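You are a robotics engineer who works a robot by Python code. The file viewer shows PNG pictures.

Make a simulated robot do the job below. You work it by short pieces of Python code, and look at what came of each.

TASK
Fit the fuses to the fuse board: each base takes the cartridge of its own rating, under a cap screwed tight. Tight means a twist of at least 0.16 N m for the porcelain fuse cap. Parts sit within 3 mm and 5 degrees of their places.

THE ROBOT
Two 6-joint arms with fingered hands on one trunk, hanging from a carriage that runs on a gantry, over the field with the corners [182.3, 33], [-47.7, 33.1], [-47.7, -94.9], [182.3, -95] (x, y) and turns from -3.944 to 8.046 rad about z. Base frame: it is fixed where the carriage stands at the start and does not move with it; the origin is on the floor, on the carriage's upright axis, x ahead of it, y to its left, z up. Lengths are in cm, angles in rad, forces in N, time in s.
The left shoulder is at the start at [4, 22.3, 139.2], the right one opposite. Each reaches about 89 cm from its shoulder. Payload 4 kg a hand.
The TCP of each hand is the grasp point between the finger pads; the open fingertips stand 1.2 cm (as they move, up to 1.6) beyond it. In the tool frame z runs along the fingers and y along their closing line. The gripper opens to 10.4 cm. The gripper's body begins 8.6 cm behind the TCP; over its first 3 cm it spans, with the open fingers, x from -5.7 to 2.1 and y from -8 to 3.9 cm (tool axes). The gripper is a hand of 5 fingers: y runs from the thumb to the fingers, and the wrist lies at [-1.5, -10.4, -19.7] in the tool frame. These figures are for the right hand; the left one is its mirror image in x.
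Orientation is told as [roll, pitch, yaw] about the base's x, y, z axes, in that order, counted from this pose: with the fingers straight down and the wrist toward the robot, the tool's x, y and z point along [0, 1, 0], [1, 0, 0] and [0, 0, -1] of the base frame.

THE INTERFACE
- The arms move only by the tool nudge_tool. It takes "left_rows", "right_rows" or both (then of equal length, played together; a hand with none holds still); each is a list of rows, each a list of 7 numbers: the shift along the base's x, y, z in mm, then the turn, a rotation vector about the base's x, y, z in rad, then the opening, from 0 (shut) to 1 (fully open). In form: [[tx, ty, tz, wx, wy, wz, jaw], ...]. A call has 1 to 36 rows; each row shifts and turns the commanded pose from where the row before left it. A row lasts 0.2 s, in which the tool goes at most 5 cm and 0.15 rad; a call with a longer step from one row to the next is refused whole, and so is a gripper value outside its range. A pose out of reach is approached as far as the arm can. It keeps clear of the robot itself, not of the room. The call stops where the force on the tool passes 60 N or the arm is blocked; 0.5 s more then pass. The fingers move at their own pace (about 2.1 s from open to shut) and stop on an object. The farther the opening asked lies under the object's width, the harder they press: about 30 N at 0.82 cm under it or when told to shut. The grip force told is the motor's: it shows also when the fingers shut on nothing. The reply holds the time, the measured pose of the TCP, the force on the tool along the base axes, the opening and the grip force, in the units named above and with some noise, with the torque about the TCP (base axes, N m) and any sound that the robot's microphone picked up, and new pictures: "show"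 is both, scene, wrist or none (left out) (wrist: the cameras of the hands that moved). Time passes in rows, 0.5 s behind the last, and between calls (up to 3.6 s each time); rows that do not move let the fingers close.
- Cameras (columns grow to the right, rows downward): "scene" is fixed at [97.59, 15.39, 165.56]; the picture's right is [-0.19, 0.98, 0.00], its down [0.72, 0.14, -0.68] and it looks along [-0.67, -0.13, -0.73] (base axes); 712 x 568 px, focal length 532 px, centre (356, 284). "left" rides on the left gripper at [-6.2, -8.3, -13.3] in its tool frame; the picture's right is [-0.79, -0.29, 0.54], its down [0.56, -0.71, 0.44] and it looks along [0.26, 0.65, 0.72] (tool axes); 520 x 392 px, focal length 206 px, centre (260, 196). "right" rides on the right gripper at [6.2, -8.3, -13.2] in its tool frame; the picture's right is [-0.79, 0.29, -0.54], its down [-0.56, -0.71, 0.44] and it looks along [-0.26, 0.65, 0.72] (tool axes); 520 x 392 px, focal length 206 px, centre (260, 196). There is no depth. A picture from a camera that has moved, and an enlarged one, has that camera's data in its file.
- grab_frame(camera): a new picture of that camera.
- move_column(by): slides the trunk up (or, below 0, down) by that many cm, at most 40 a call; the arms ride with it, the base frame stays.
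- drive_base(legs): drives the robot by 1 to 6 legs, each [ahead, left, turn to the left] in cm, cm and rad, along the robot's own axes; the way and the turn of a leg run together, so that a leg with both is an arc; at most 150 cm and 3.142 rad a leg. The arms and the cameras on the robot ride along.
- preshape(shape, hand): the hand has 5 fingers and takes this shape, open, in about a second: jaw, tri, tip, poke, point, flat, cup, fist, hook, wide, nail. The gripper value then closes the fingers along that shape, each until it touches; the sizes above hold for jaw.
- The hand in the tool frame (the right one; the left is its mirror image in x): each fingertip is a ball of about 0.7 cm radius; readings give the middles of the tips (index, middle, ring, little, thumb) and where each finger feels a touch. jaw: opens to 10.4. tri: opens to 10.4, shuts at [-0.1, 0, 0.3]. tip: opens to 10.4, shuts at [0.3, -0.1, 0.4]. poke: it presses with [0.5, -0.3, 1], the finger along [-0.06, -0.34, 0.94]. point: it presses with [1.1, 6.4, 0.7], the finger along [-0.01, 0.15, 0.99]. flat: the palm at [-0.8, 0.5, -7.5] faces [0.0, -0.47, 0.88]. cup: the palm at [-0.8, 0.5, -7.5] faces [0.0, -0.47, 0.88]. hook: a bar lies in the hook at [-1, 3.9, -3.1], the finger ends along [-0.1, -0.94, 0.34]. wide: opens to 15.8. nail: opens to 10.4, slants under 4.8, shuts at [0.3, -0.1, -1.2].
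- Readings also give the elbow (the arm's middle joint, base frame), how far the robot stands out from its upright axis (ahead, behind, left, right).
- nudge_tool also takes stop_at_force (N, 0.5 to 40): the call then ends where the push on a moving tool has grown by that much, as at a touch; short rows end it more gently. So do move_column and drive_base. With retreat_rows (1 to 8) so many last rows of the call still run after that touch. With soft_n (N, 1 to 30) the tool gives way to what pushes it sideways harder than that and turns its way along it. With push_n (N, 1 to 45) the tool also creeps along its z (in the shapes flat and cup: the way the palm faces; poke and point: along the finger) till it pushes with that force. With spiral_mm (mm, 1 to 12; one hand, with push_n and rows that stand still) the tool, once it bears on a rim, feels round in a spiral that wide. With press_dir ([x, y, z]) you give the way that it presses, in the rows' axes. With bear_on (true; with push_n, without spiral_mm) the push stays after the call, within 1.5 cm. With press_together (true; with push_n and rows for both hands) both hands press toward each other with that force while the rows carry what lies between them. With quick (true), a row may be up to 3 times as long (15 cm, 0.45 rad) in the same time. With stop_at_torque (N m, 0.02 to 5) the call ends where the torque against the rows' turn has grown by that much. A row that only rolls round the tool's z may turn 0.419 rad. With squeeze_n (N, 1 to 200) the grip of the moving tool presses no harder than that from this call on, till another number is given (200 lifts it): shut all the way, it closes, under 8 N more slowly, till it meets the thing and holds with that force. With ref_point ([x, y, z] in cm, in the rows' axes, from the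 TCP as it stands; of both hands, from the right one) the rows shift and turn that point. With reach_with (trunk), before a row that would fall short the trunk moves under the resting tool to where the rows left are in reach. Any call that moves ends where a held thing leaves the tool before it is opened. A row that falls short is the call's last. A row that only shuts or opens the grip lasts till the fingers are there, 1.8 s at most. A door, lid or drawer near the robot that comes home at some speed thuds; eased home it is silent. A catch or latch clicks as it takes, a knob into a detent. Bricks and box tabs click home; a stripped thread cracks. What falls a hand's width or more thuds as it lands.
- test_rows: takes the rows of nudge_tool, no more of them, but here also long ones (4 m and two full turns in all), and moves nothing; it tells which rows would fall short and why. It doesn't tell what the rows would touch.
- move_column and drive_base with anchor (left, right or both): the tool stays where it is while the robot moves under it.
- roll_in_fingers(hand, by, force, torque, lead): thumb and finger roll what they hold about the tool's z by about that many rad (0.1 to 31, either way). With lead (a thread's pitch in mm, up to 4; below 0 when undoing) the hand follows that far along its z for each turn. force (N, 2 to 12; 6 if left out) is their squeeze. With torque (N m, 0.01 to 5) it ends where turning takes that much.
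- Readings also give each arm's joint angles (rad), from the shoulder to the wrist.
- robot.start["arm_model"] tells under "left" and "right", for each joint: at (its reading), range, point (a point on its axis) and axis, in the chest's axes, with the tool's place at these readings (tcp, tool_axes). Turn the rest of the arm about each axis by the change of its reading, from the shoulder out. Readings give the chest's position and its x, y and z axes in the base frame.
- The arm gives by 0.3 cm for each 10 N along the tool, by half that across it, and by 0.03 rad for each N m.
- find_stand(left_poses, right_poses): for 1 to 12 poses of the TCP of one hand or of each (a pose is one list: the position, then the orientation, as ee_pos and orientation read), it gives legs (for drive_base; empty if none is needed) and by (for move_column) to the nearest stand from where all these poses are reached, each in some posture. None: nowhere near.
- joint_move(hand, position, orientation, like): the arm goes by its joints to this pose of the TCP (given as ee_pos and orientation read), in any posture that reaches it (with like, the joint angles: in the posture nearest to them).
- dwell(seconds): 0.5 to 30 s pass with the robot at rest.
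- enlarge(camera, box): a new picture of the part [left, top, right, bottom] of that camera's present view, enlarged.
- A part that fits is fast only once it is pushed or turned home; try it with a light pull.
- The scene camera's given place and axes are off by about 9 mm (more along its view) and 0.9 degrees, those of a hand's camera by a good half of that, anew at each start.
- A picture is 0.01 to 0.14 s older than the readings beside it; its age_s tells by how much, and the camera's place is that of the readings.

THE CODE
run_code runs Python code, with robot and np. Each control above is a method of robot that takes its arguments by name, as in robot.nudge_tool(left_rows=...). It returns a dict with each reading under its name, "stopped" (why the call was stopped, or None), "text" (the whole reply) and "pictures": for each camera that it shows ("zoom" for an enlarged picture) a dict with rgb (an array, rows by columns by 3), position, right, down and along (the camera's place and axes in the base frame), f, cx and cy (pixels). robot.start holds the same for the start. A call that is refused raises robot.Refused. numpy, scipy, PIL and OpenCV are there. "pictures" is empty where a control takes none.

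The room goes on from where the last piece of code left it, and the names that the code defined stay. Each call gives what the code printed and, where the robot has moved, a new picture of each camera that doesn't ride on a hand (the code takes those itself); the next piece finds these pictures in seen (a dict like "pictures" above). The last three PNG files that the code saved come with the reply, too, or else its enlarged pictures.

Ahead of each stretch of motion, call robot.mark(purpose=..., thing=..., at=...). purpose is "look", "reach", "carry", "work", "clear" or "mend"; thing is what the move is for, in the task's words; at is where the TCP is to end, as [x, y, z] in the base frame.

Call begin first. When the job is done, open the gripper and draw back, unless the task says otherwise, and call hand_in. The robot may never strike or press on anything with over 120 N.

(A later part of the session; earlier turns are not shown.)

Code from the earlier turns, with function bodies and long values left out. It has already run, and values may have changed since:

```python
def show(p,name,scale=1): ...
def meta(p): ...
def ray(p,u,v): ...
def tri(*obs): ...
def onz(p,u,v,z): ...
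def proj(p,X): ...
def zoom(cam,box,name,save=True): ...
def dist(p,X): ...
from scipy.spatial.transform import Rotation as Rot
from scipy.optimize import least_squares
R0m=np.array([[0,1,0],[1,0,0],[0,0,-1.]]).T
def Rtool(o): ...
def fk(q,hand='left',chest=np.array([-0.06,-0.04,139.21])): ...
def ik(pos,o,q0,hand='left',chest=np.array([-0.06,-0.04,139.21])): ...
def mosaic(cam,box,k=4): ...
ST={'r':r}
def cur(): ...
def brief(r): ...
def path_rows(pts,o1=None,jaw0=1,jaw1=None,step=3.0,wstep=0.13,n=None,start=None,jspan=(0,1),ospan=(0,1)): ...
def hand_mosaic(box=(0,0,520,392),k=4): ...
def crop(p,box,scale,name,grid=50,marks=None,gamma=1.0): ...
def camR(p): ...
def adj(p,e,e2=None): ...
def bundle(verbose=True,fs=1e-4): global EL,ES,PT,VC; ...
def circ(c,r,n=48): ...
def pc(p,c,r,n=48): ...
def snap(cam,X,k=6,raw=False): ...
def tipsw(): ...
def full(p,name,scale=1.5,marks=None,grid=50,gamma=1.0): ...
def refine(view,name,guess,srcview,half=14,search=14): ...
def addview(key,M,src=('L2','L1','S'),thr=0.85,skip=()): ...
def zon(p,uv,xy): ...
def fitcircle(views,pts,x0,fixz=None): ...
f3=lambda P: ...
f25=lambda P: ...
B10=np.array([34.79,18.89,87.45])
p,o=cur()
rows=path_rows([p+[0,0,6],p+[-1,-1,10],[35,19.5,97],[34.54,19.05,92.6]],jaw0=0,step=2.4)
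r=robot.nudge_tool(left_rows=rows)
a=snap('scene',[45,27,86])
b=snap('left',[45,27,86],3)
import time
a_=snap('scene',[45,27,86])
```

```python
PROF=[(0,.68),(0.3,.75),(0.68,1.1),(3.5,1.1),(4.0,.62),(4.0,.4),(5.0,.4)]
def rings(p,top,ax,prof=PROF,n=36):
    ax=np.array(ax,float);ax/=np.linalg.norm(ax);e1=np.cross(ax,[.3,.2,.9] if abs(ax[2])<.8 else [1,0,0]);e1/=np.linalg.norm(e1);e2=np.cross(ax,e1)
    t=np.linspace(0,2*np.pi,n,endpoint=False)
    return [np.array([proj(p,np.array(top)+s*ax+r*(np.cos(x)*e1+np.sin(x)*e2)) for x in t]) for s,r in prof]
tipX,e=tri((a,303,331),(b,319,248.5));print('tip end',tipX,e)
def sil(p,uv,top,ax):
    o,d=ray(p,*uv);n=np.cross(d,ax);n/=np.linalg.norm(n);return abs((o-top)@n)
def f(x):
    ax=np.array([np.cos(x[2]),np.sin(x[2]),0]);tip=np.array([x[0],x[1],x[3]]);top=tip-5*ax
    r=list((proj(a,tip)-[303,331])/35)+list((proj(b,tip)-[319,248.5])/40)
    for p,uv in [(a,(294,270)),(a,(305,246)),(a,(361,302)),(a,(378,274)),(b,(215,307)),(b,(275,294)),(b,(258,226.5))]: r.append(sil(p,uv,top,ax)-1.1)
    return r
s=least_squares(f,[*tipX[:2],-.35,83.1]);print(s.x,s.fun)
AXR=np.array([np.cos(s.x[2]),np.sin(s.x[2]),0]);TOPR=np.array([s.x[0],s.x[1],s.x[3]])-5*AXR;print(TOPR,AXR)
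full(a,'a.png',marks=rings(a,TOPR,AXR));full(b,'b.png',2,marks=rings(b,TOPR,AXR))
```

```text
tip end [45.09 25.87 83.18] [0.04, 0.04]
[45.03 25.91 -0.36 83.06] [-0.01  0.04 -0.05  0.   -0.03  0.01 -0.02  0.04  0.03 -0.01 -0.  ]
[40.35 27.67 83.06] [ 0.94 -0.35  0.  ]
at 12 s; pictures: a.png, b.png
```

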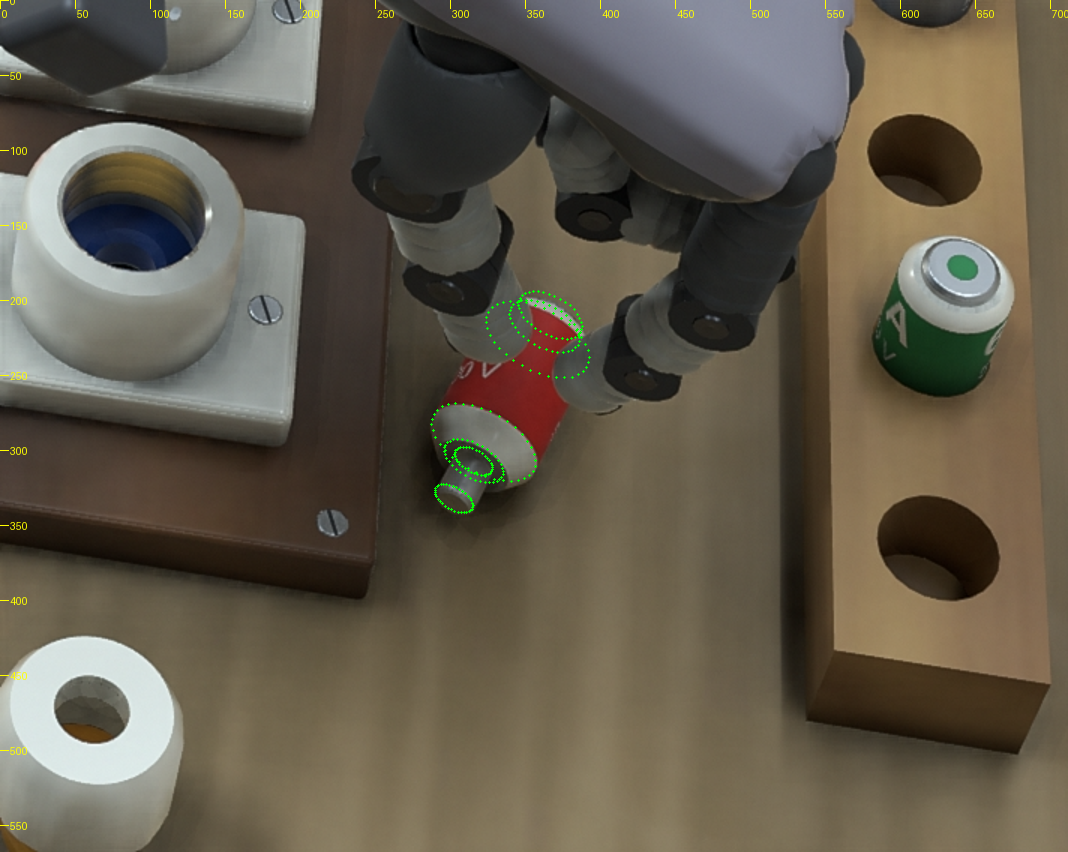

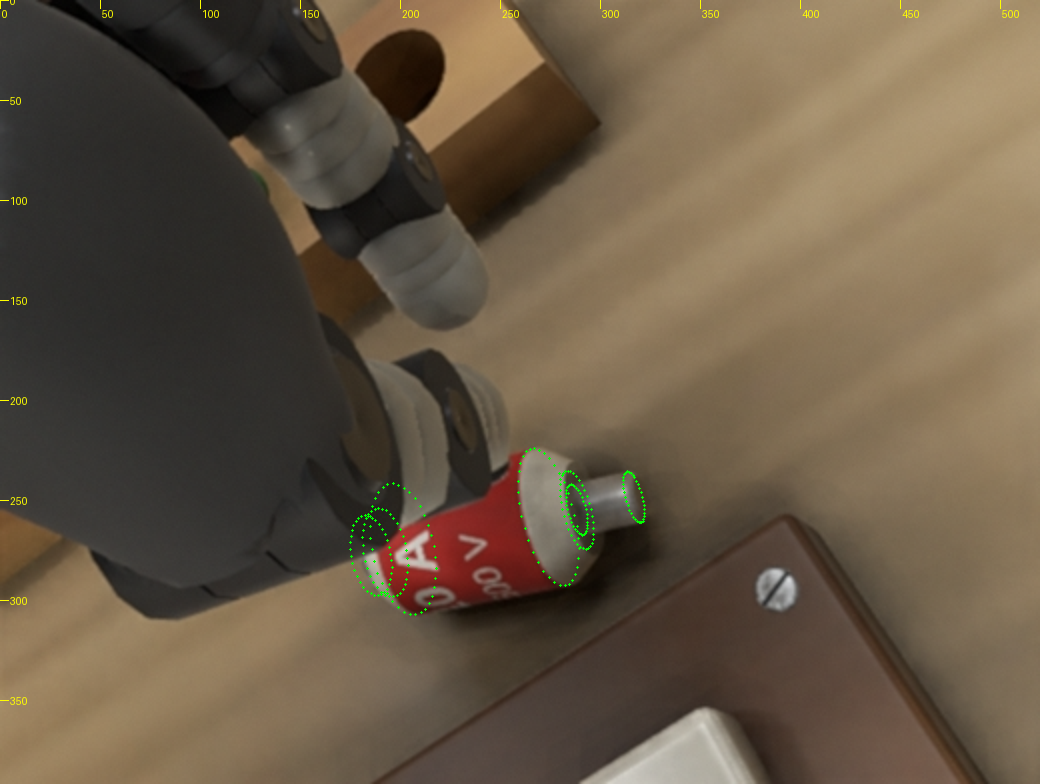

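```python
PROF=[(0,.68),(0.3,.75),(0.68,1.1),(3.5,1.1),(4.15,.7),(4.15,.4),(5.0,.4)]
S=VC['S']
print('board edge',onz(S,417,1073,83.4),onz(S,434,779,83.4))
print('rack near edge',onz(S,622,1114,84.72),onz(S,614,772,84.72))
print('green',[onz(S,678.5,942.5,z) for z in (87,87.5,88)], 'hole2',onz(S,662,894.5,84.72))
def eul(R): return Rot.from_matrix(R@R0m.T).as_euler('xyz')
tilt=np.radians(15)
yawR=np.arctan2(AXR[0],-AXR[1]);Rp=Rtool([0,0,yawR])
for sg in (1,-1):
    Rt=Rp@Rot.from_rotvec([0,sg*tilt,0]).as_matrix()
    if Rt[2,0]<0: RPICK=Rt
aT=RPICK.T@AXR;print('yaw',yawR,'axis in tool',aT,eul(RPICK))
def Rins(beta,aT=aT):
    h=np.array([0,0,1.])-aT*aT[2];h/=np.linalg.norm(h)
    A=np.array([aT,h,np.cross(aT,h)]).T;d=np.array([0,0,-1.]);H=np.array([np.cos(beta),np.sin(beta),0])
    return np.array([d,H,np.cross(d,H)]).T@A.T
ch=np.array([0.04,-11.87,139.2]);qn=np.array(ST['r']['left_joint angles'])
from scipy.spatial.transform import Slerp
def sim(poses,q,ch=ch,n=8):
    out=[]
    for (p0_,R0_),(p1_,R1_) in zip(poses[:-1],poses[1:]):
        sl=Slerp([0,1],Rot.from_matrix([R0_,R1_]))
        for s in np.linspace(0,1,n+1)[1:]:
            q,e=ik(np.array(p0_)+(np.array(p1_)-p0_)*s,eul(sl(s).as_matrix()),q,chest=ch);out.append((q,e))
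    return out
p,o=cur()
for be in [30,45,60,75,90]:
    out=sim([(p,Rtool(o)),([42.2,27.2,93],RPICK),([34.8,18.9,94],Rins(np.radians(be))),([34.8,18.9,88.8],Rins(np.radians(be)))],qn)
    q,e=out[-1];print(be,q,round(max(x[1] for x in out),2),'minq2',min(x[0][1] for x in out),'elbow',fk(q,chest=ch)[2][3],'wrist',fk(q,chest=ch)[2][5],'cam',np.array([34.8,18.9,88.8])+Rins(np.radians(be))@[-6.2,-8.3,-13.3])
    w=Rot.from_matrix(Rins(np.radians(be))@RPICK.T).as_rotvec()
    rows=[[*(np.array([42.2,27.2,93])-p)*10,*Rot.from_matrix(RPICK@Rtool(o).T).as_rotvec(),0],[-74,-83,10,*w,0],[0,0,-52,0,0,0,0]]
    print('   ',np.linalg.norm(w),robot.test_rows(left_rows=[[float(x) for x in rr] for rr in rows])['text'].split('\n')[0])
```

```text
board edge [46.9  24.37 83.4 ] [30.25 24.33 83.4 ]
rack near edge [48.09 32.92 84.72] [29.28 32.77 84.72]
green [array([40.44, 35.  , 87.  ]), array([40.8 , 34.87, 87.5 ]), array([41.16, 34.75, 88.  ])] hole2 [36.22 34.88 84.72]
yaw 1.2112297714247184 axis in tool [-0.97  0.    0.26] [-0.26  0.    1.21]
30 [-0.64  0.47  0.    1.76 -2.86 -0.26  1.86] 0.28 minq2 -0.015794511905233958 elbow [-11.92  25.98 112.8 ] wrist [13.37 18.56 95.57] cam [18.13 18.86 86.25]
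    2.527599873070764 every row is in reach
45 [-0.61  0.25  0.    1.69 -2.42 -0.33  1.29] 0.0 minq2 -0.07228369042015628 elbow [-12.71  18.79 110.17] wrist [14.22 13.09 95.35] cam [18.71 14.55 86.25]
    2.355392036452988 every row is in reach
60 [-0.56  0.03  0.    1.63 -2.15 -0.47  0.91] 0.0 minq2 -0.14657527272795 elbow [-11.63  11.5  108.43] wrist [16.43  7.96 95.35] cam [20.39 10.53 86.25]
    2.1915505106721302 every row is in reach
75 [-0.47 -0.13  0.    1.55 -2.01 -0.67  0.7 ] 0.0 minq2 -0.2261878367175078 elbow [ -8.7    5.97 107.4 ] wrist [19.89  3.58 95.35] cam [23.04  7.09 86.25]
    2.0388994248392773 left hand would fall short: row 2, 3 (row 2: the arm would meet the robot's body; short by 5.2 cm and 0.942 rad; another posture of the arm reaches the last pose; with reach_with the robot looks for a place from which the rows are in reach)
90 [-0.35 -0.23  0.    1.44 -1.92 -0.92  0.6 ] 0.0 minq2 -0.2927951145407973 elbow [ -4.51   2.6  106.66] wrist [24.36  0.24 95.35] cam [26.5   4.45 86.25]
    1.9008203228946974 left hand would fall short: row 2, 3 (row 2: the arm would meet the robot's body; short by 5.7 cm and 0.96 rad; the last pose is in reach with the trunk moved by 5.0 cm; with reach_with the robot looks for a place from which the rows are in reach)
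at 12 s; pictures: scene
```

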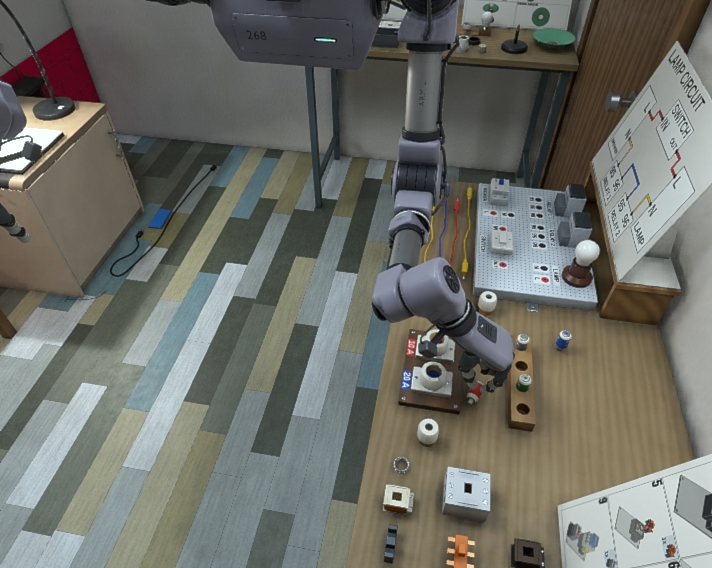

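```python
G=TOPR+1.95*AXR;G[2]=83.1
TP=G-RPICK@np.array([0.1,-0.1-0.3,0.35]);print(TP)
robot.mark(purpose='mend',thing='10 A cartridge',at=TP.tolist())
above=TP+[0,0,8.5]
rows=path_rows([above+[1.2,0,0],above],o1=eul(RPICK),jaw0=0.05,jaw1=0.5,step=1.6)
r=robot.nudge_tool(left_rows=rows);brief(r)
r=robot.preshape(shape='tri',hand='left');brief(r)
rows=path_rows([TP+[0,0,3.0]],jaw0=0.33,n=8)
r=robot.nudge_tool(left_rows=rows);brief(r)
def tipsw(idx=(0,1,4)):
    p,o=cur();t=np.array(ST['r']['left_fingertips']);return [p+Rtool(o)@t[i] for i in idx]
print(np.array(tipsw()))
a=snap('scene',G+[0,0,1.5]);b=snap('left',G+[0,0,1.5],3)
full(a,'a.png',marks=[proj(a,X) for X in tipsw()]+rings(a,TOPR,AXR,PROF));full(b,'b.png',2,marks=[proj(b,X) for X in tipsw()]+rings(b,TOPR,AXR,PROF))
```

```text
[42.32 27.36 83.46]
clock 12.9
stopped None
left_ee_pos [42.57, 27.25, 92.03]
left_orientation [-0.266, -0.002, 1.213]
left_wrist_force [-0.1, -0.1, 0.0]
left_wrist_torque [0.02, 0.0, 0.02]
left_grip_width 2.43
left_grasp_force 0.1
left_fingertips [[-0.71, 2.11, 0.48], [0.98, -0.41, -4.67], [2.61, -0.69, -5.59], [4.19, -1.01, -6.17], [0.04, -2.38, 0.33]]
  > left joints allow a turn about the tool's z of: [3.491, -1.047]
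clock 13.9
stopped None
left_ee_pos [42.52, 27.24, 92.01]
left_orientation [-0.266, -0.002, 1.214]
left_wrist_force [-0.2, 0.1, 0.6]
left_wrist_torque [0.02, 0.02, 0.0]
left_grip_width 9.32
left_grasp_force 0.0
left_fingertips [[-1.08, 5.81, 0.29], [0.98, 5.49, 0.44], [2.61, -0.69, -5.59], [4.19, -1.01, -6.17], [-0.02, -5.84, 0.03]]
clock 16.1
stopped None
left_ee_pos [42.17, 27.36, 86.43]
left_orientation [-0.266, -0.002, 1.214]
left_wrist_force [-0.4, -0.4, -0.1]
left_wrist_torque [-0.01, 0.01, 0.01]
left_grip_width 3.44
left_grasp_force 0.0
left_fingertips [[-0.79, 2.41, 0.34], [0.97, 2.41, 0.4], [2.61, -0.69, -5.59], [4.24, -0.97, -6.07], [0.02, -2.46, 0.28]]
  > left joints allow a turn about the tool's z of: [3.84, -1.571]
[[43.81 29.32 86.31]
 [42.23 29.91 85.79]
 [41.36 25.04 86.15]]
at 16 s; pictures: scene, a.png, b.png
```

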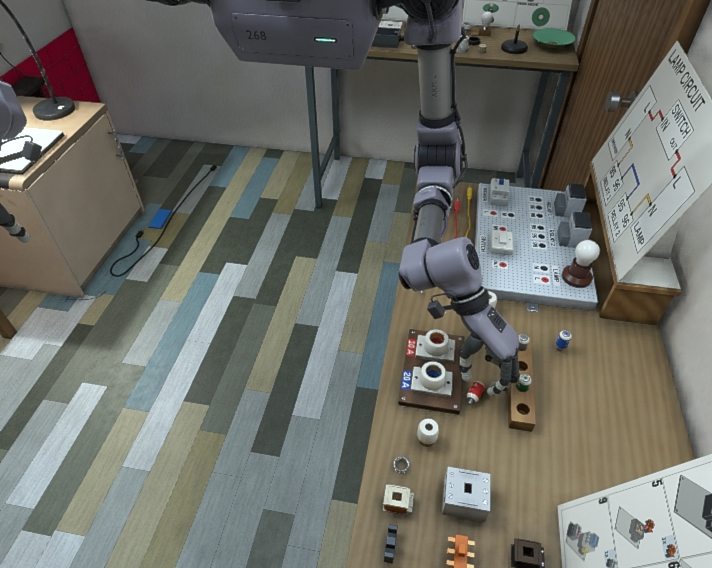

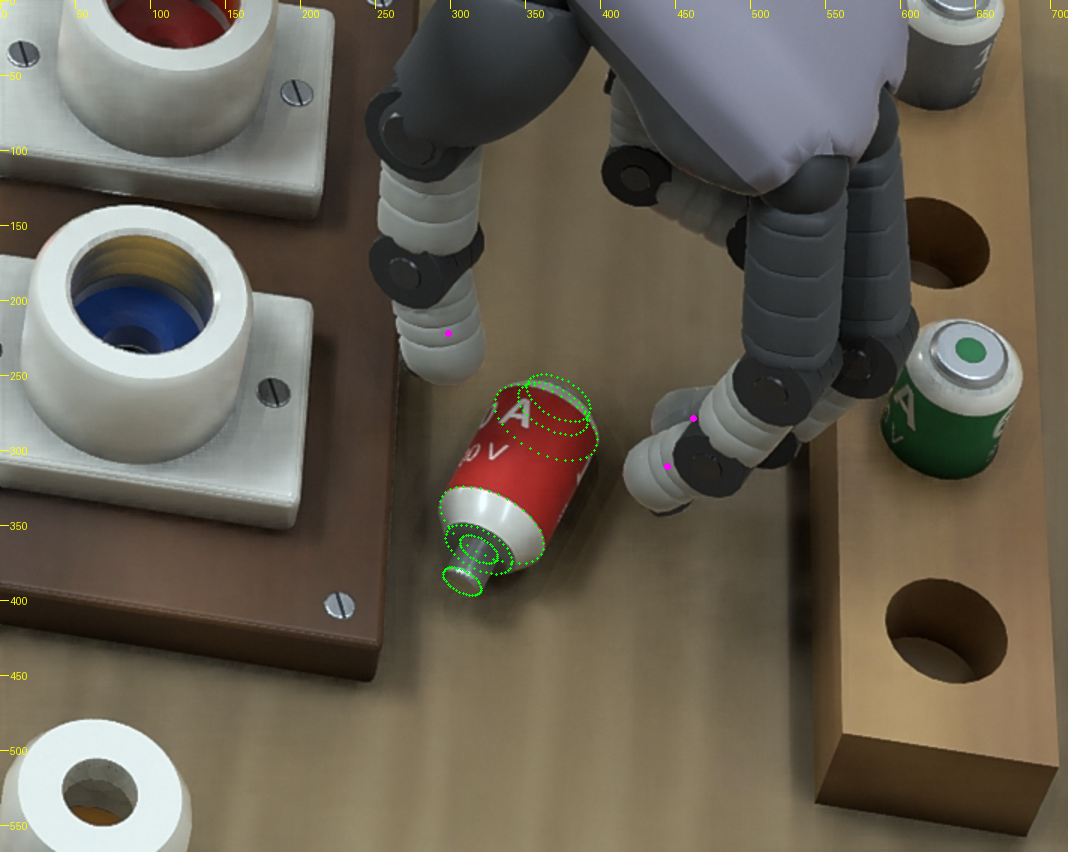

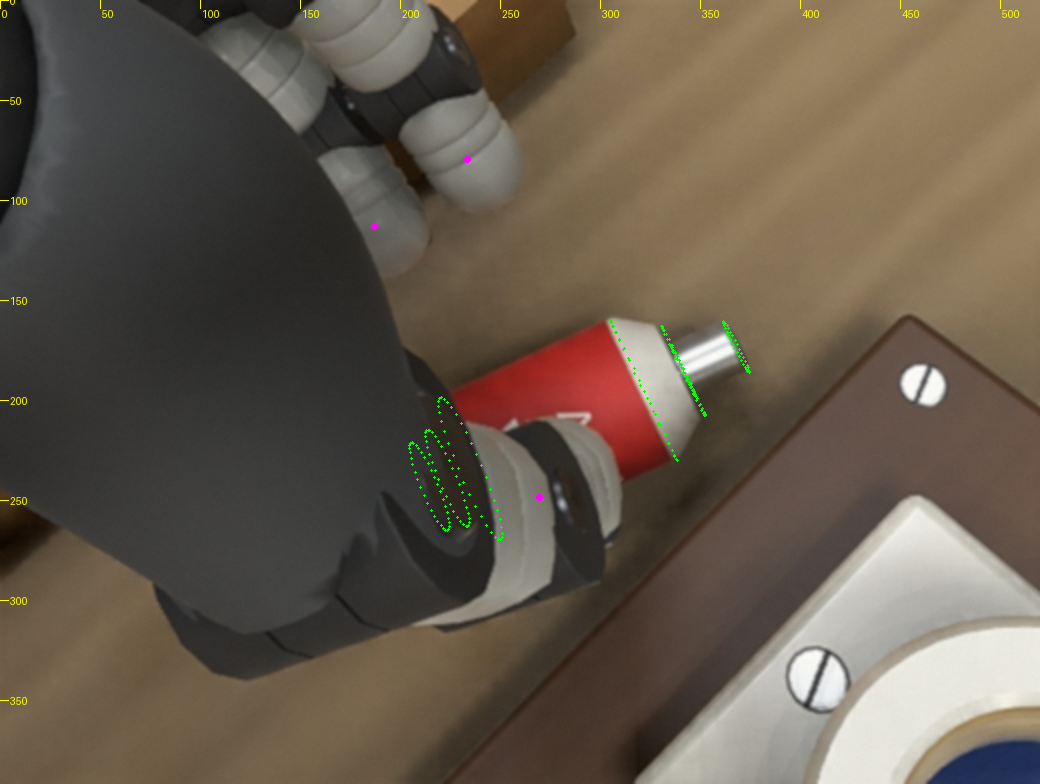

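```python
nR=np.array([-AXR[1],AXR[0],0])
p,o=cur()
w=AXR*np.radians(3)   # thumb side lower
print('thumb dz sign',np.cross(w,-nR)[2])
d=0.14*nR+0.12*AXR
rows=[[*(d*5),-3,*(w/2),0.27],[*(d*5),-5,*(w/2),0.27],[0,0,-6,0,0,0,.27],[0,0,-5,0,0,0,.27],[0,0,-5,0,0,0,.27],[0,0,-4,0,0,0,.27],[0,0,-2.2,0,0,0,.27]]
rows=[[float(x) for x in rr] for rr in rows]
r=robot.nudge_tool(left_rows=rows,stop_at_force=3);brief(r);print(np.array(tipsw()))
a=snap('scene',G+[0,0,1]);b=snap('left',G+[0,0,1],3)
full(a,'a.png',marks=[proj(a,X) for X in tipsw()]+rings(a,TOPR,AXR,PROF));full(b,'b.png',2,marks=[proj(b,X) for X in tipsw()]+rings(b,TOPR,AXR,PROF))
```

```text
thumb dz sign -0.05235987755982989
Traceback (most recent call last):
  File "code25", line 9, in <module>
    r=robot.nudge_tool(left_rows=rows,stop_at_force=3);brief(r);print(np.array(tipsw()))
Refused: a row must be a list of 7 entries
at 16 s; pictures: none, as the robot has not moved
```

```python
rows=[[*(d[:2]*5),-3,*(w/2),0.27],[*(d[:2]*5),-5,*(w/2),0.27],[0,0,-6,0,0,0,.27],[0,0,-5,0,0,0,.27],[0,0,-5,0,0,0,.27],[0,0,-4,0,0,0,.27],[0,0,-2.2,0,0,0,.27]]
rows=[[float(x) for x in rr] for rr in rows]
r=robot.nudge_tool(left_rows=rows,stop_at_force=3);brief(r);print(np.array(tipsw()))
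a=snap('scene',G+[0,0,1]);b=snap('left',G+[0,0,1],3)
full(a,'a.png',marks=[proj(a,X) for X in tipsw()]+rings(a,TOPR,AXR,PROF));full(b,'b.png',2,marks=[proj(b,X) for X in tipsw()]+rings(b,TOPR,AXR,PROF))
```

```text
clock 17.9
stopped None
left_ee_pos [42.28, 27.5, 83.5]
left_orientation [-0.267, -0.052, 1.212]
left_wrist_force [-0.2, 1.1, 1.4]
left_wrist_torque [-0.03, -0.02, 0.0]
left_grip_width 2.8
left_grasp_force 0.0
left_fingertips [[-0.75, 2.17, 0.38], [0.91, 2.06, 0.46], [2.66, -0.71, -5.48], [4.12, -1.02, -6.19], [-0.05, -2.11, 0.31]]
  > left_touch: [-, -, -, -, [-0.21, -2.96, -0.07]]
  > left joints allow a turn about the tool's z of: [4.014, -1.745]
[[43.82 29.25 83.44]
 [42.31 29.73 82.92]
 [41.67 25.5  83.1 ]]
at 18 s; pictures: scene, a.png, b.png
```

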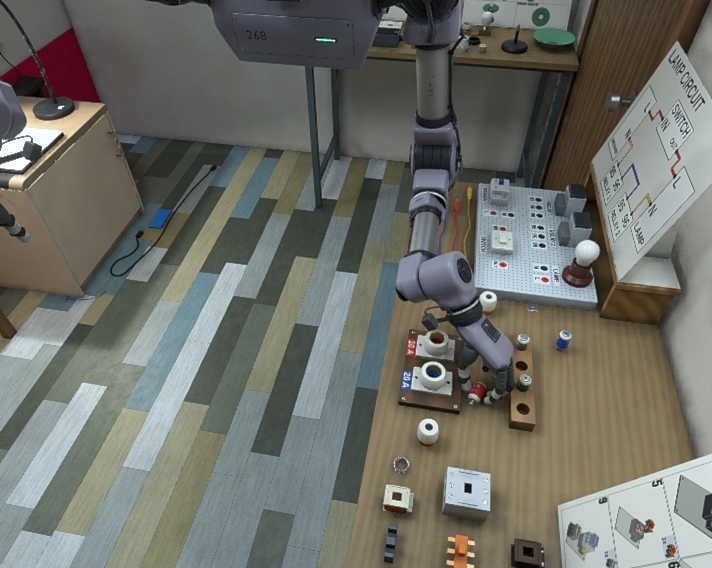

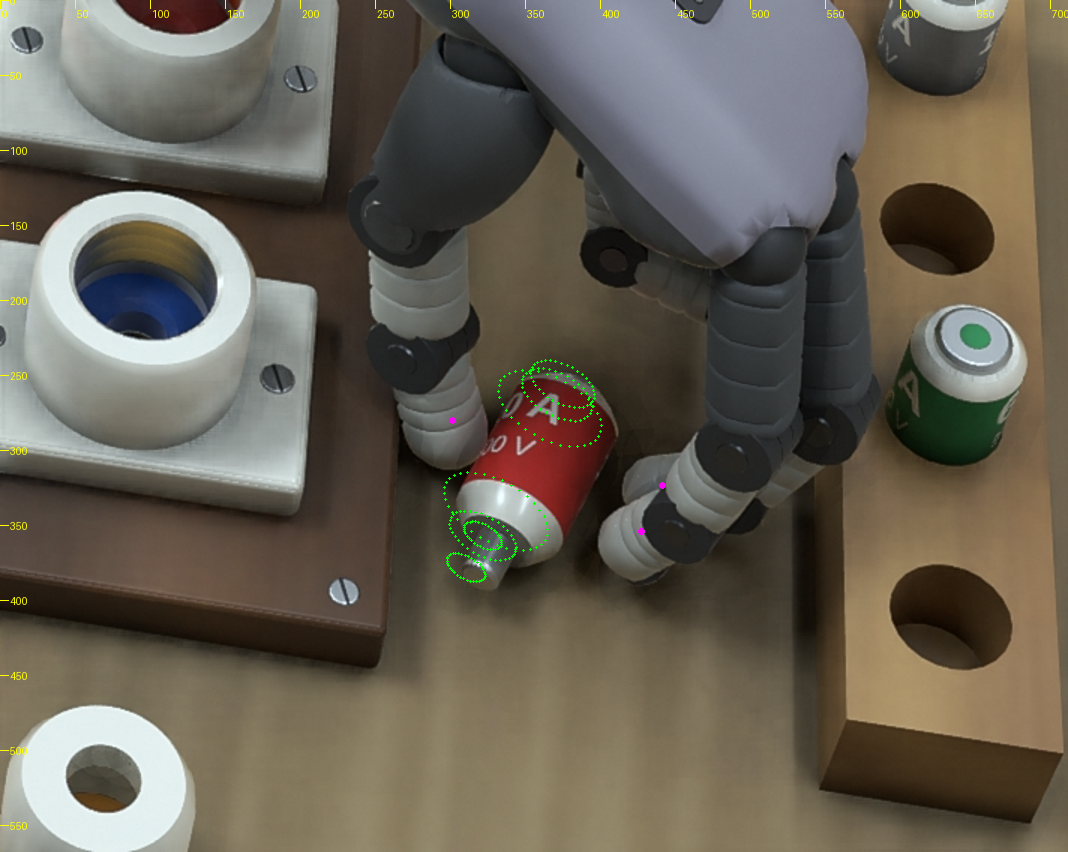

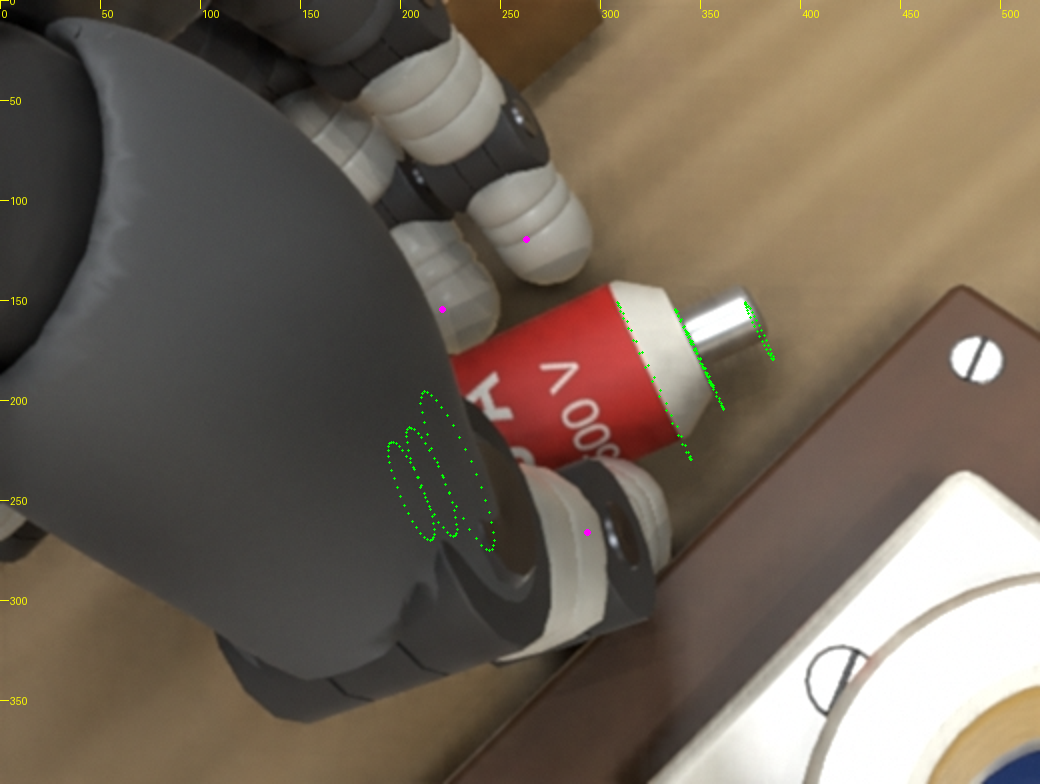

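```python
r=robot.nudge_tool(left_rows=[[0,0,0,0,0,0,0.0]]*4,squeeze_n=7);brief(r);print(np.array(tipsw()))
a=snap('scene',G+[0,0,1]);b=snap('left',G+[0,0,1],3)
full(a,'a.png',marks=[proj(a,X) for X in tipsw()]);full(b,'b.png',2,marks=[proj(b,X) for X in tipsw()])
```

```text
clock 19.8
stopped None
left_ee_pos [42.26, 27.45, 83.46]
left_orientation [-0.267, -0.052, 1.212]
left_wrist_force [-0.8, 0.0, 0.1]
left_wrist_torque [0.03, 0.01, 0.0]
left_grip_width 1.8
left_grasp_force 7.1
left_fingertips [[-0.67, 1.47, 0.37], [1.08, 1.51, 0.36], [2.79, -0.64, -6.31], [4.22, -1.01, -6.81], [0.03, -1.71, 0.38]]
  > left_mean force: [0.0, 0.6, 0.99]
  > left_touch: [[-0.79, 1.03, 0.38], [0.98, 1.1, 0.39], -, -, [0.0, -1.12, 0.17]]
  > left joints allow a turn about the tool's z of: [4.014, -1.745]
[[43.48 28.57 83.36]
 [41.91 29.23 82.91]
 [41.73 25.84 83.  ]]
at 20 s; pictures: scene, a.png, b.png
```

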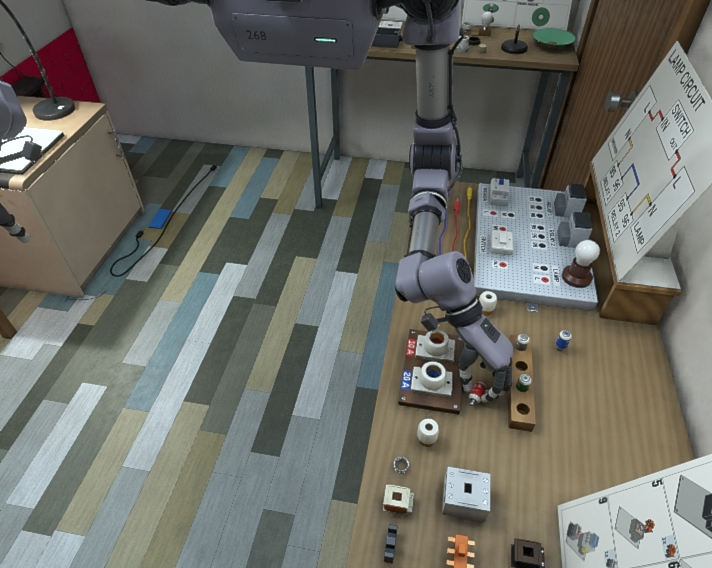

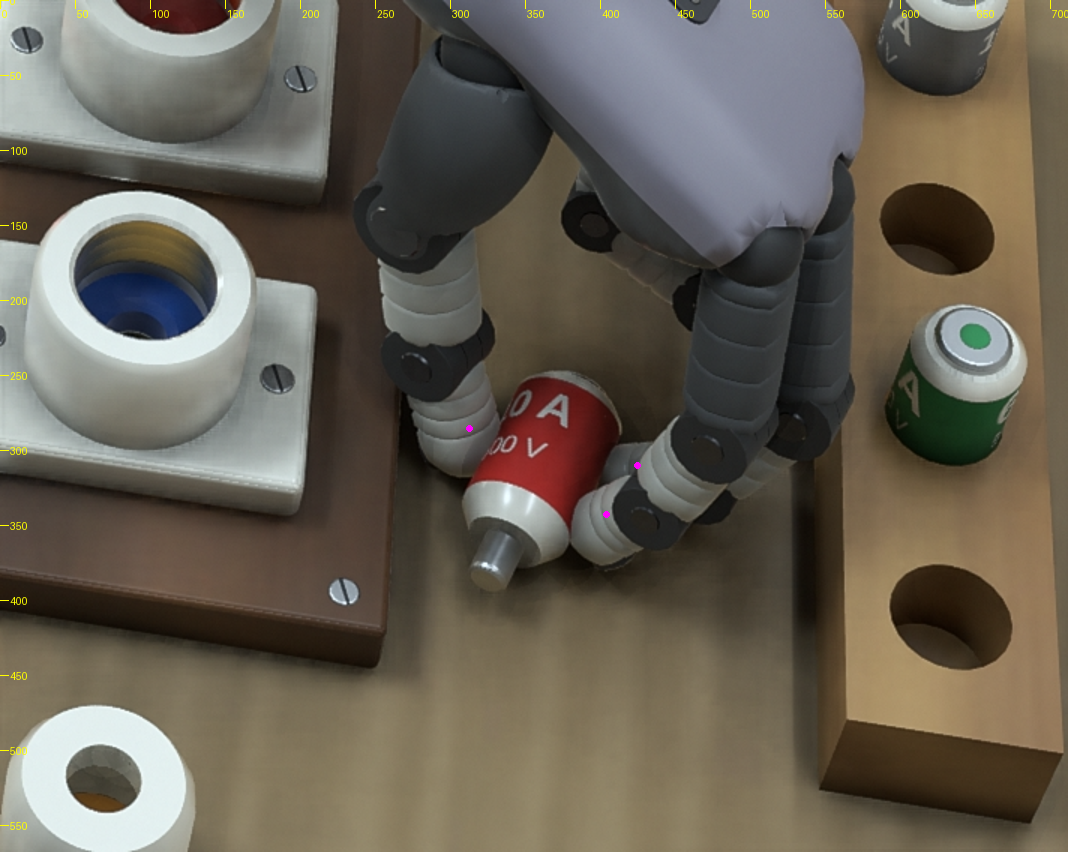

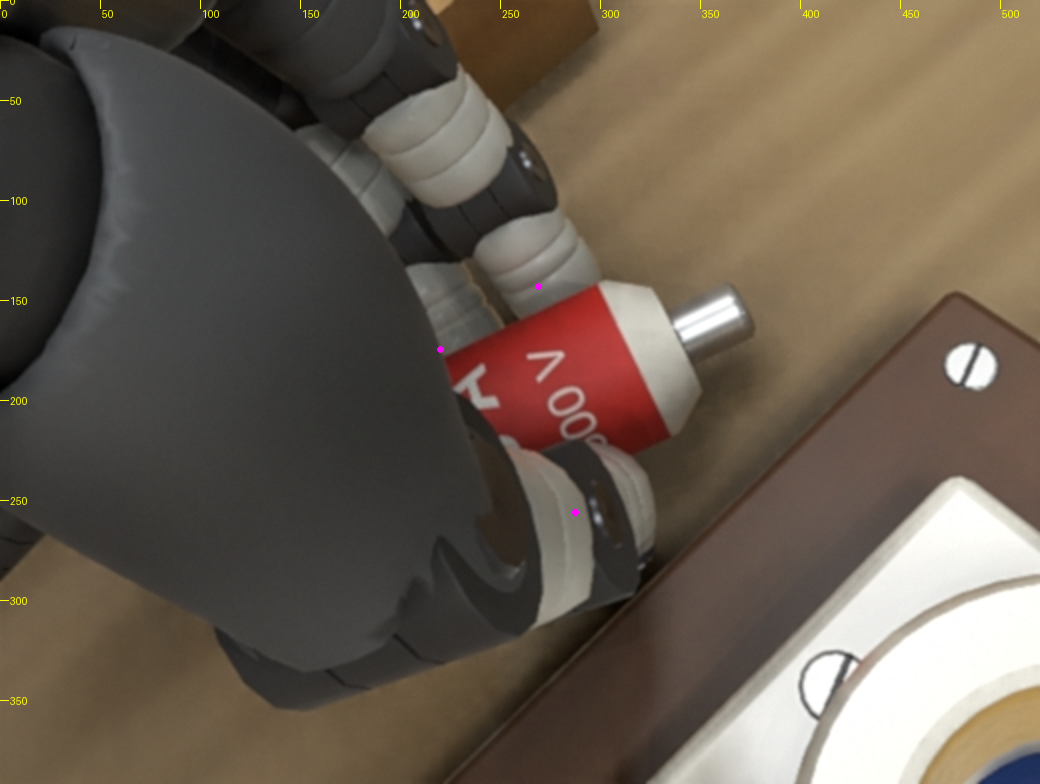

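```python
rows=[[0,0,z,0,0,0,0.0] for z in (1,2,3,5,7,8,8,6)]
r=robot.nudge_tool(left_rows=rows);brief(r);print(np.array(tipsw()))
p,o=cur()
a=snap('scene',p);b=snap('left',p,3)
full(a,'a.png',marks=[proj(a,X) for X in tipsw()]);full(b,'b.png',2,marks=[proj(b,X) for X in tipsw()])
```

```text
clock 21.8
stopped None
left_ee_pos [42.27, 27.38, 87.36]
left_orientation [-0.266, -0.052, 1.213]
left_wrist_force [-0.2, 0.5, 0.3]
left_wrist_torque [-0.01, 0.02, -0.01]
left_grip_width 1.64
left_grasp_force 4.9
left_fingertips [[-0.67, 1.6, 0.41], [1.08, 1.51, 0.36], [2.67, -0.52, -6.46], [4.29, -0.71, -6.88], [0.03, -1.71, 0.38]]
  > left_touch: [[-0.78, 0.98, 0.44], [0.91, 0.99, 0.18], -, -, [0.01, -1.13, 0.29]]
  > left joints allow a turn about the tool's z of: [3.665, -1.396]
[[43.54 28.62 87.22]
 [41.92 29.15 86.81]
 [41.75 25.77 86.9 ]]
at 22 s; pictures: scene, a.png, b.png
```

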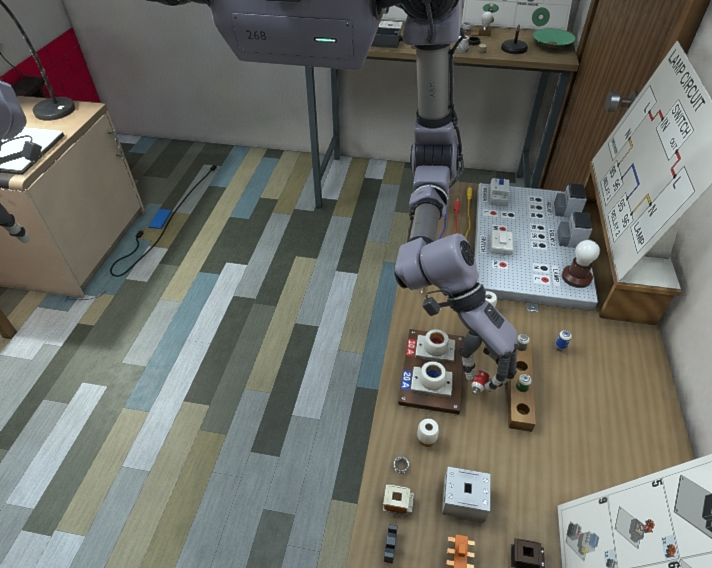

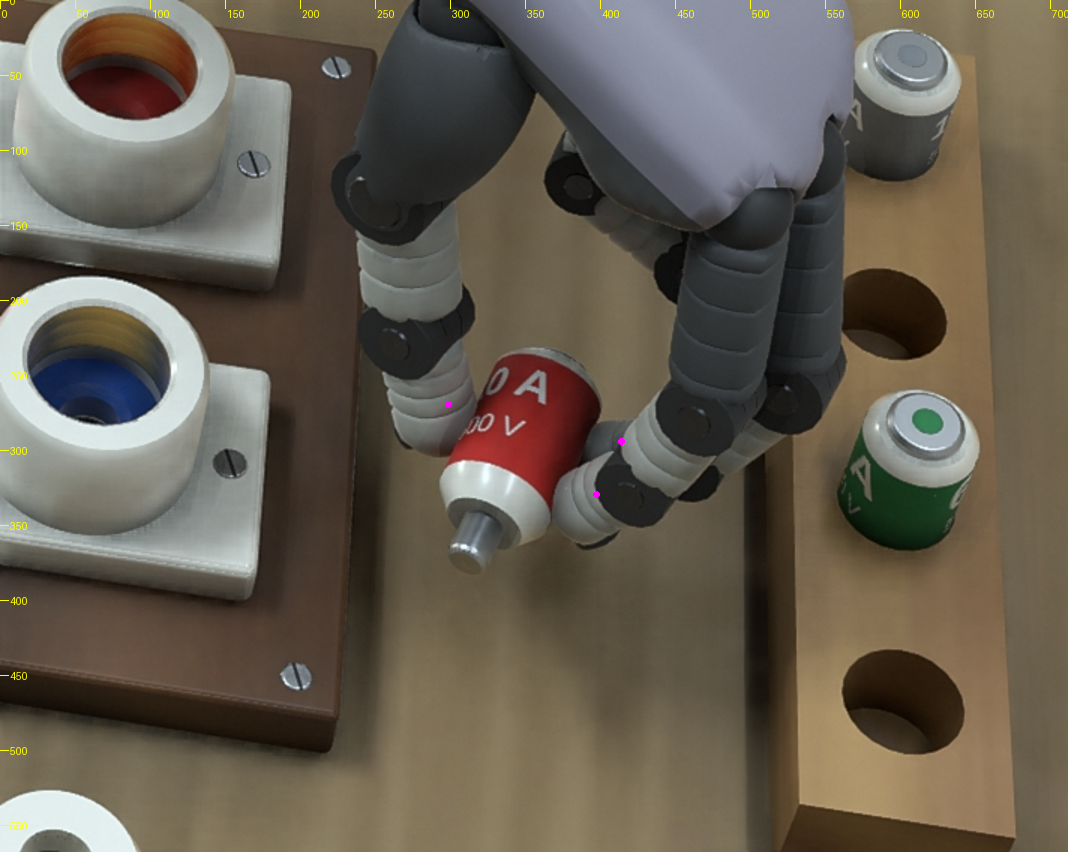

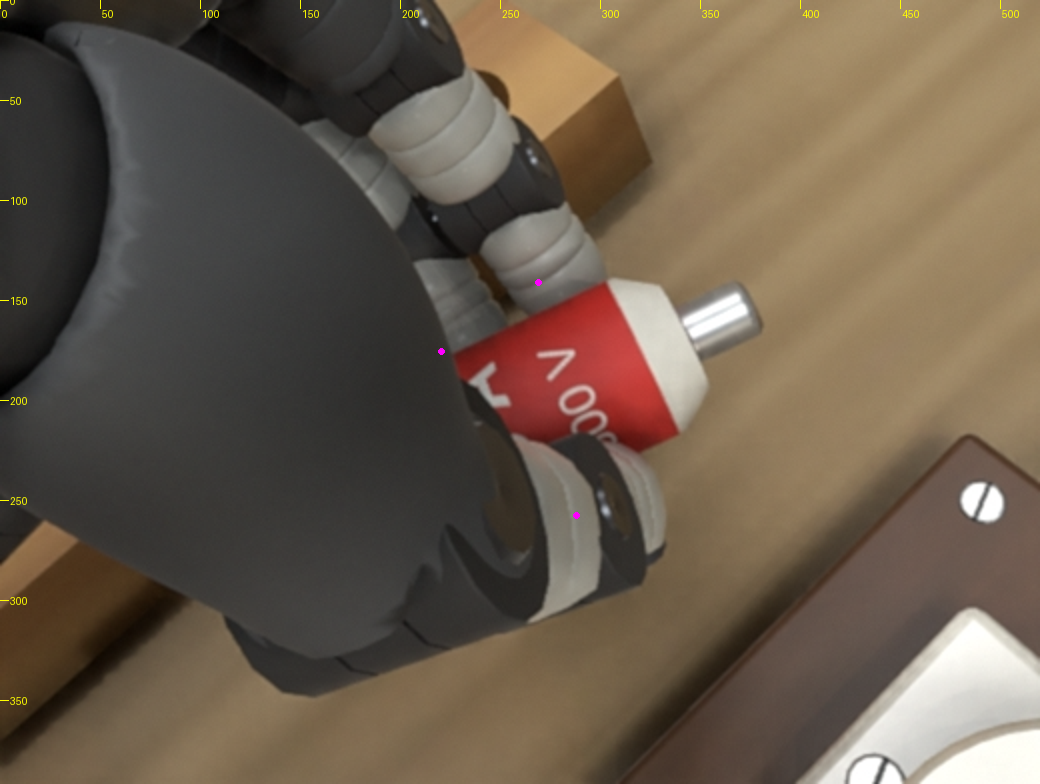

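```python
def fitpose(obs_pts,obs_sil,top0,ax0,L=5.0):
    ax0=np.array(ax0,float);e1=np.cross(ax0,[.3,.2,.9] if abs(ax0[2])<.8 else [1,0,0]);e1/=np.linalg.norm(e1);e2=np.cross(ax0,e1)
    def un(x):
        ax=ax0+x[3]*e1+x[4]*e2;return x[:3],ax/np.linalg.norm(ax)
    def f(x):
        top,ax=un(x);r=[]
        for p,s,uv in obs_pts:
            X=top+s*ax;r+=list((proj(p,X)-uv)*((X-p['position'])@p['along'])/p['f'])
        for p,rad,uv in obs_sil: r.append(sil(p,uv,top,ax)-rad)
        return np.r_[r,x[3:]*0.02]
    s=least_squares(f,np.r_[top0,0,0]);return (*un(s.x),s.fun)
top,ax,res=fitpose([(a,5,(312,371.5)),(b,5,(375,153)),(b,3.5,(322,177.5))],[(a,1.1,(318.5,265)),(a,1.1,(298,304)),(a,1.1,(393,289)),(b,1.1,(240,171)),(b,1.1,(300,142)),(b,1.1,(335,218.5))],TOPR+[0.1,.4,3.9],AXR)
print(top,ax,res)
p,o=cur();Rn=Rtool(o);topT=Rn.T@(top-p);axT=Rn.T@ax;print('in tool',topT,axT)
full(a,'a.png',marks=rings(a,top,ax,PROF));full(b,'b.png',2,marks=rings(b,top,ax,PROF))
```

```text
[40.51 27.84 87.11] [ 0.95 -0.32 -0.03] [-0.02 -0.01 -0.02 -0.01  0.02 -0.   -0.01  0.04  0.01 -0.01 -0.01 -0.02
 -0.    0.  ]
in tool [ 1.81 -0.2  -0.24] [-0.96  0.03  0.29]
at 22 s; pictures: a.png, b.png
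```

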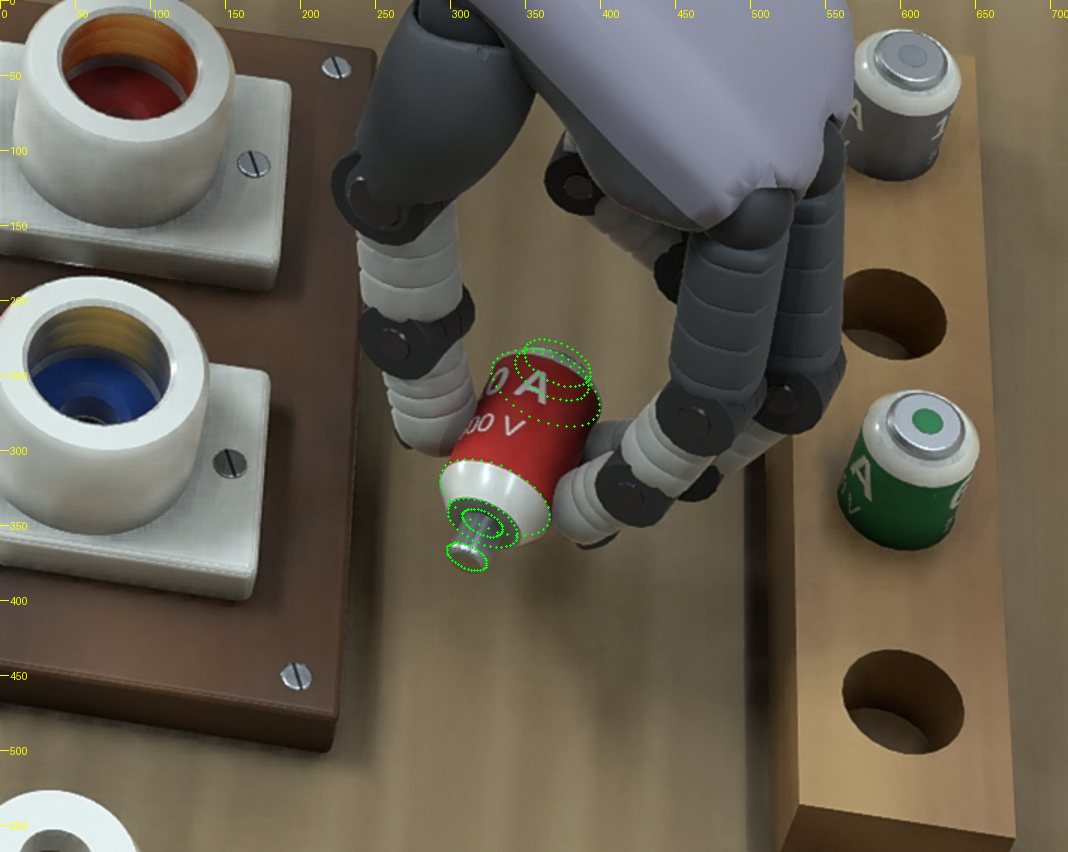

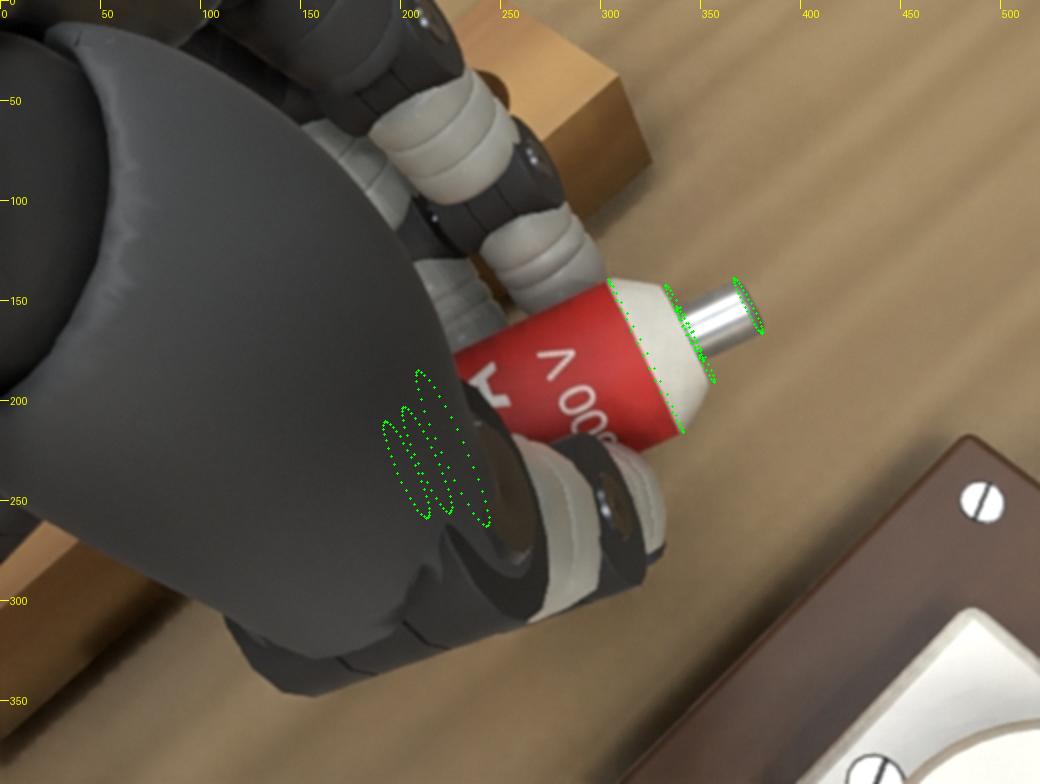

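```python
r=robot.dwell(seconds=1.0);brief(r)
p,o=cur()
RI=Rins(np.radians(55),axT)
tipT=topT+5*axT
end=B10+[0,0,0.9]-RI@tipT;print(end,eul(RI))
rows=path_rows([p+[0,0,5],p+[-2,-2,9],end+[0.5,0.5,5],end],o1=eul(RI),jaw0=0,step=1.2,wstep=0.115,ospan=(0.04,0.92))
print(len(rows),robot.test_rows(left_rows=rows)['text'])
def preview(rows,pts={'cam':[-6.2,-8.3,-13.3],'wrist':[1.5,-10.4,-19.7]},every=2):
    p,o=cur();R=Rtool(o);q=np.array(ST['r']['left_joint angles']);chs=np.array(ST['r']['chest position'])
    for i,rw in enumerate(rows):
        p=p+np.array(rw[:3])/10;R=Rot.from_rotvec(rw[3:6]).as_matrix()@R;q,e=ik(p,eul(R),q,chest=chs)
        if i%every==0 or i==len(rows)-1: print(i,p,q,{k:np.round(p+R@v,1).tolist() for k,v in pts.items()})
preview(rows,{'cam':[-6.2,-8.3,-13.3],'tip':tipT})
```

```text
clock 22.8
stopped None
left_ee_pos [42.28, 27.38, 87.34]
left_orientation [-0.266, -0.052, 1.213]
left_wrist_force [-0.7, -0.2, -0.6]
left_wrist_torque [0.01, 0.03, -0.01]
left_grip_width 1.64
left_grasp_force 5.0
left_fingertips [[-0.67, 1.6, 0.41], [1.08, 1.51, 0.36], [2.67, -0.52, -6.46], [4.29, -0.71, -6.88], [0.03, -1.71, 0.38]]
  > left_mean force: [0.09, 0.13, -0.26]
  > left_touch: [[-0.6, 0.99, 0.44], [0.94, 1.01, 0.21], -, -, [-0.06, -1.07, 0.17]]
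[34.74 18.57 91.54] [ 1.28  0.03 -0.62]
29 every row is in reach
left fingertips at the last pose, as now bent (base frame): [[36.2, 17.9, 90.8], [36.5, 18.3, 92.4], [31.4, 14.5, 96.1], [31.3, 14.6, 97.7], [33.6, 19.9, 91.6]]
0 [42.28 27.38 87.4 ] [-0.17  0.11  0.    1.74 -0.52 -1.14  1.46] {'cam': [41.4, 18.0, 101.4], 'tip': [45.3, 26.2, 87.0]}
2 [42.27 27.37 87.9 ] [-0.17  0.11  0.    1.76 -0.52 -1.16  1.45] {'cam': [41.4, 18.0, 101.9], 'tip': [45.2, 26.2, 87.5]}
4 [42.2  27.3  88.88] [-0.18  0.09  0.    1.77 -0.58 -1.15  1.35] {'cam': [41.0, 16.9, 102.1], 'tip': [45.1, 26.0, 88.3]}
6 [41.97 27.05 90.32] [-0.19  0.05  0.    1.79 -0.69 -1.1   1.19] {'cam': [40.0, 14.9, 101.9], 'tip': [44.6, 25.5, 89.4]}
8 [41.52 26.56 91.75] [-0.22  0.01  0.    1.82 -0.81 -1.03  1.02] {'cam': [38.4, 13.0, 101.3], 'tip': [43.9, 24.8, 90.4]}
10 [40.87 25.83 92.99] [-0.27 -0.03  0.    1.84 -0.93 -0.94  0.87] {'cam': [36.2, 11.5, 100.5], 'tip': [42.9, 24.1, 91.2]}
12 [40.06 24.89 93.96] [-0.32 -0.06  0.    1.86 -1.04 -0.83  0.73] {'cam': [33.7, 10.2, 99.4], 'tip': [41.7, 23.2, 91.8]}
14 [39.13 23.8  94.62] [-0.38 -0.09  0.    1.87 -1.16 -0.71  0.63] {'cam': [31.0, 9.4, 98.1], 'tip': [40.4, 22.3, 92.1]}
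16 [38.13 22.62 94.95] [-0.45 -0.09  0.    1.87 -1.29 -0.6   0.56] {'cam': [28.2, 9.1, 96.6], 'tip': [39.1, 21.4, 92.1]}
18 [37.12 21.41 94.91] [-0.51 -0.08  0.    1.87 -1.45 -0.49  0.54] {'cam': [25.4, 9.2, 95.1], 'tip': [37.7, 20.5, 91.9]}
20 [36.15 20.24 94.46] [-0.57 -0.04  0.    1.85 -1.62 -0.41  0.56] {'cam': [22.9, 9.9, 93.5], 'tip': [36.5, 19.8, 91.3]}
22 [35.34 19.27 93.54] [-0.61  0.02  0.    1.82 -1.81 -0.35  0.61] {'cam': [20.7, 11.1, 91.9], 'tip': [35.5, 19.3, 90.3]}
24 [34.91 18.76 92.5 ] [-0.62  0.06  0.    1.79 -1.94 -0.32  0.67] {'cam': [19.7, 11.8, 90.7], 'tip': [35.0, 19.1, 89.3]}
26 [34.77 18.6  91.79] [-0.62  0.06  0.    1.77 -1.99 -0.33  0.73] {'cam': [19.5, 11.7, 90.0], 'tip': [34.8, 18.9, 88.6]}
28 [34.74 18.57 91.54] [-0.62  0.06  0.    1.76 -2.   -0.33  0.74] {'cam': [19.5, 11.6, 89.7], 'tip': [34.8, 18.9, 88.4]}
at 23 s; pictures: scene
```

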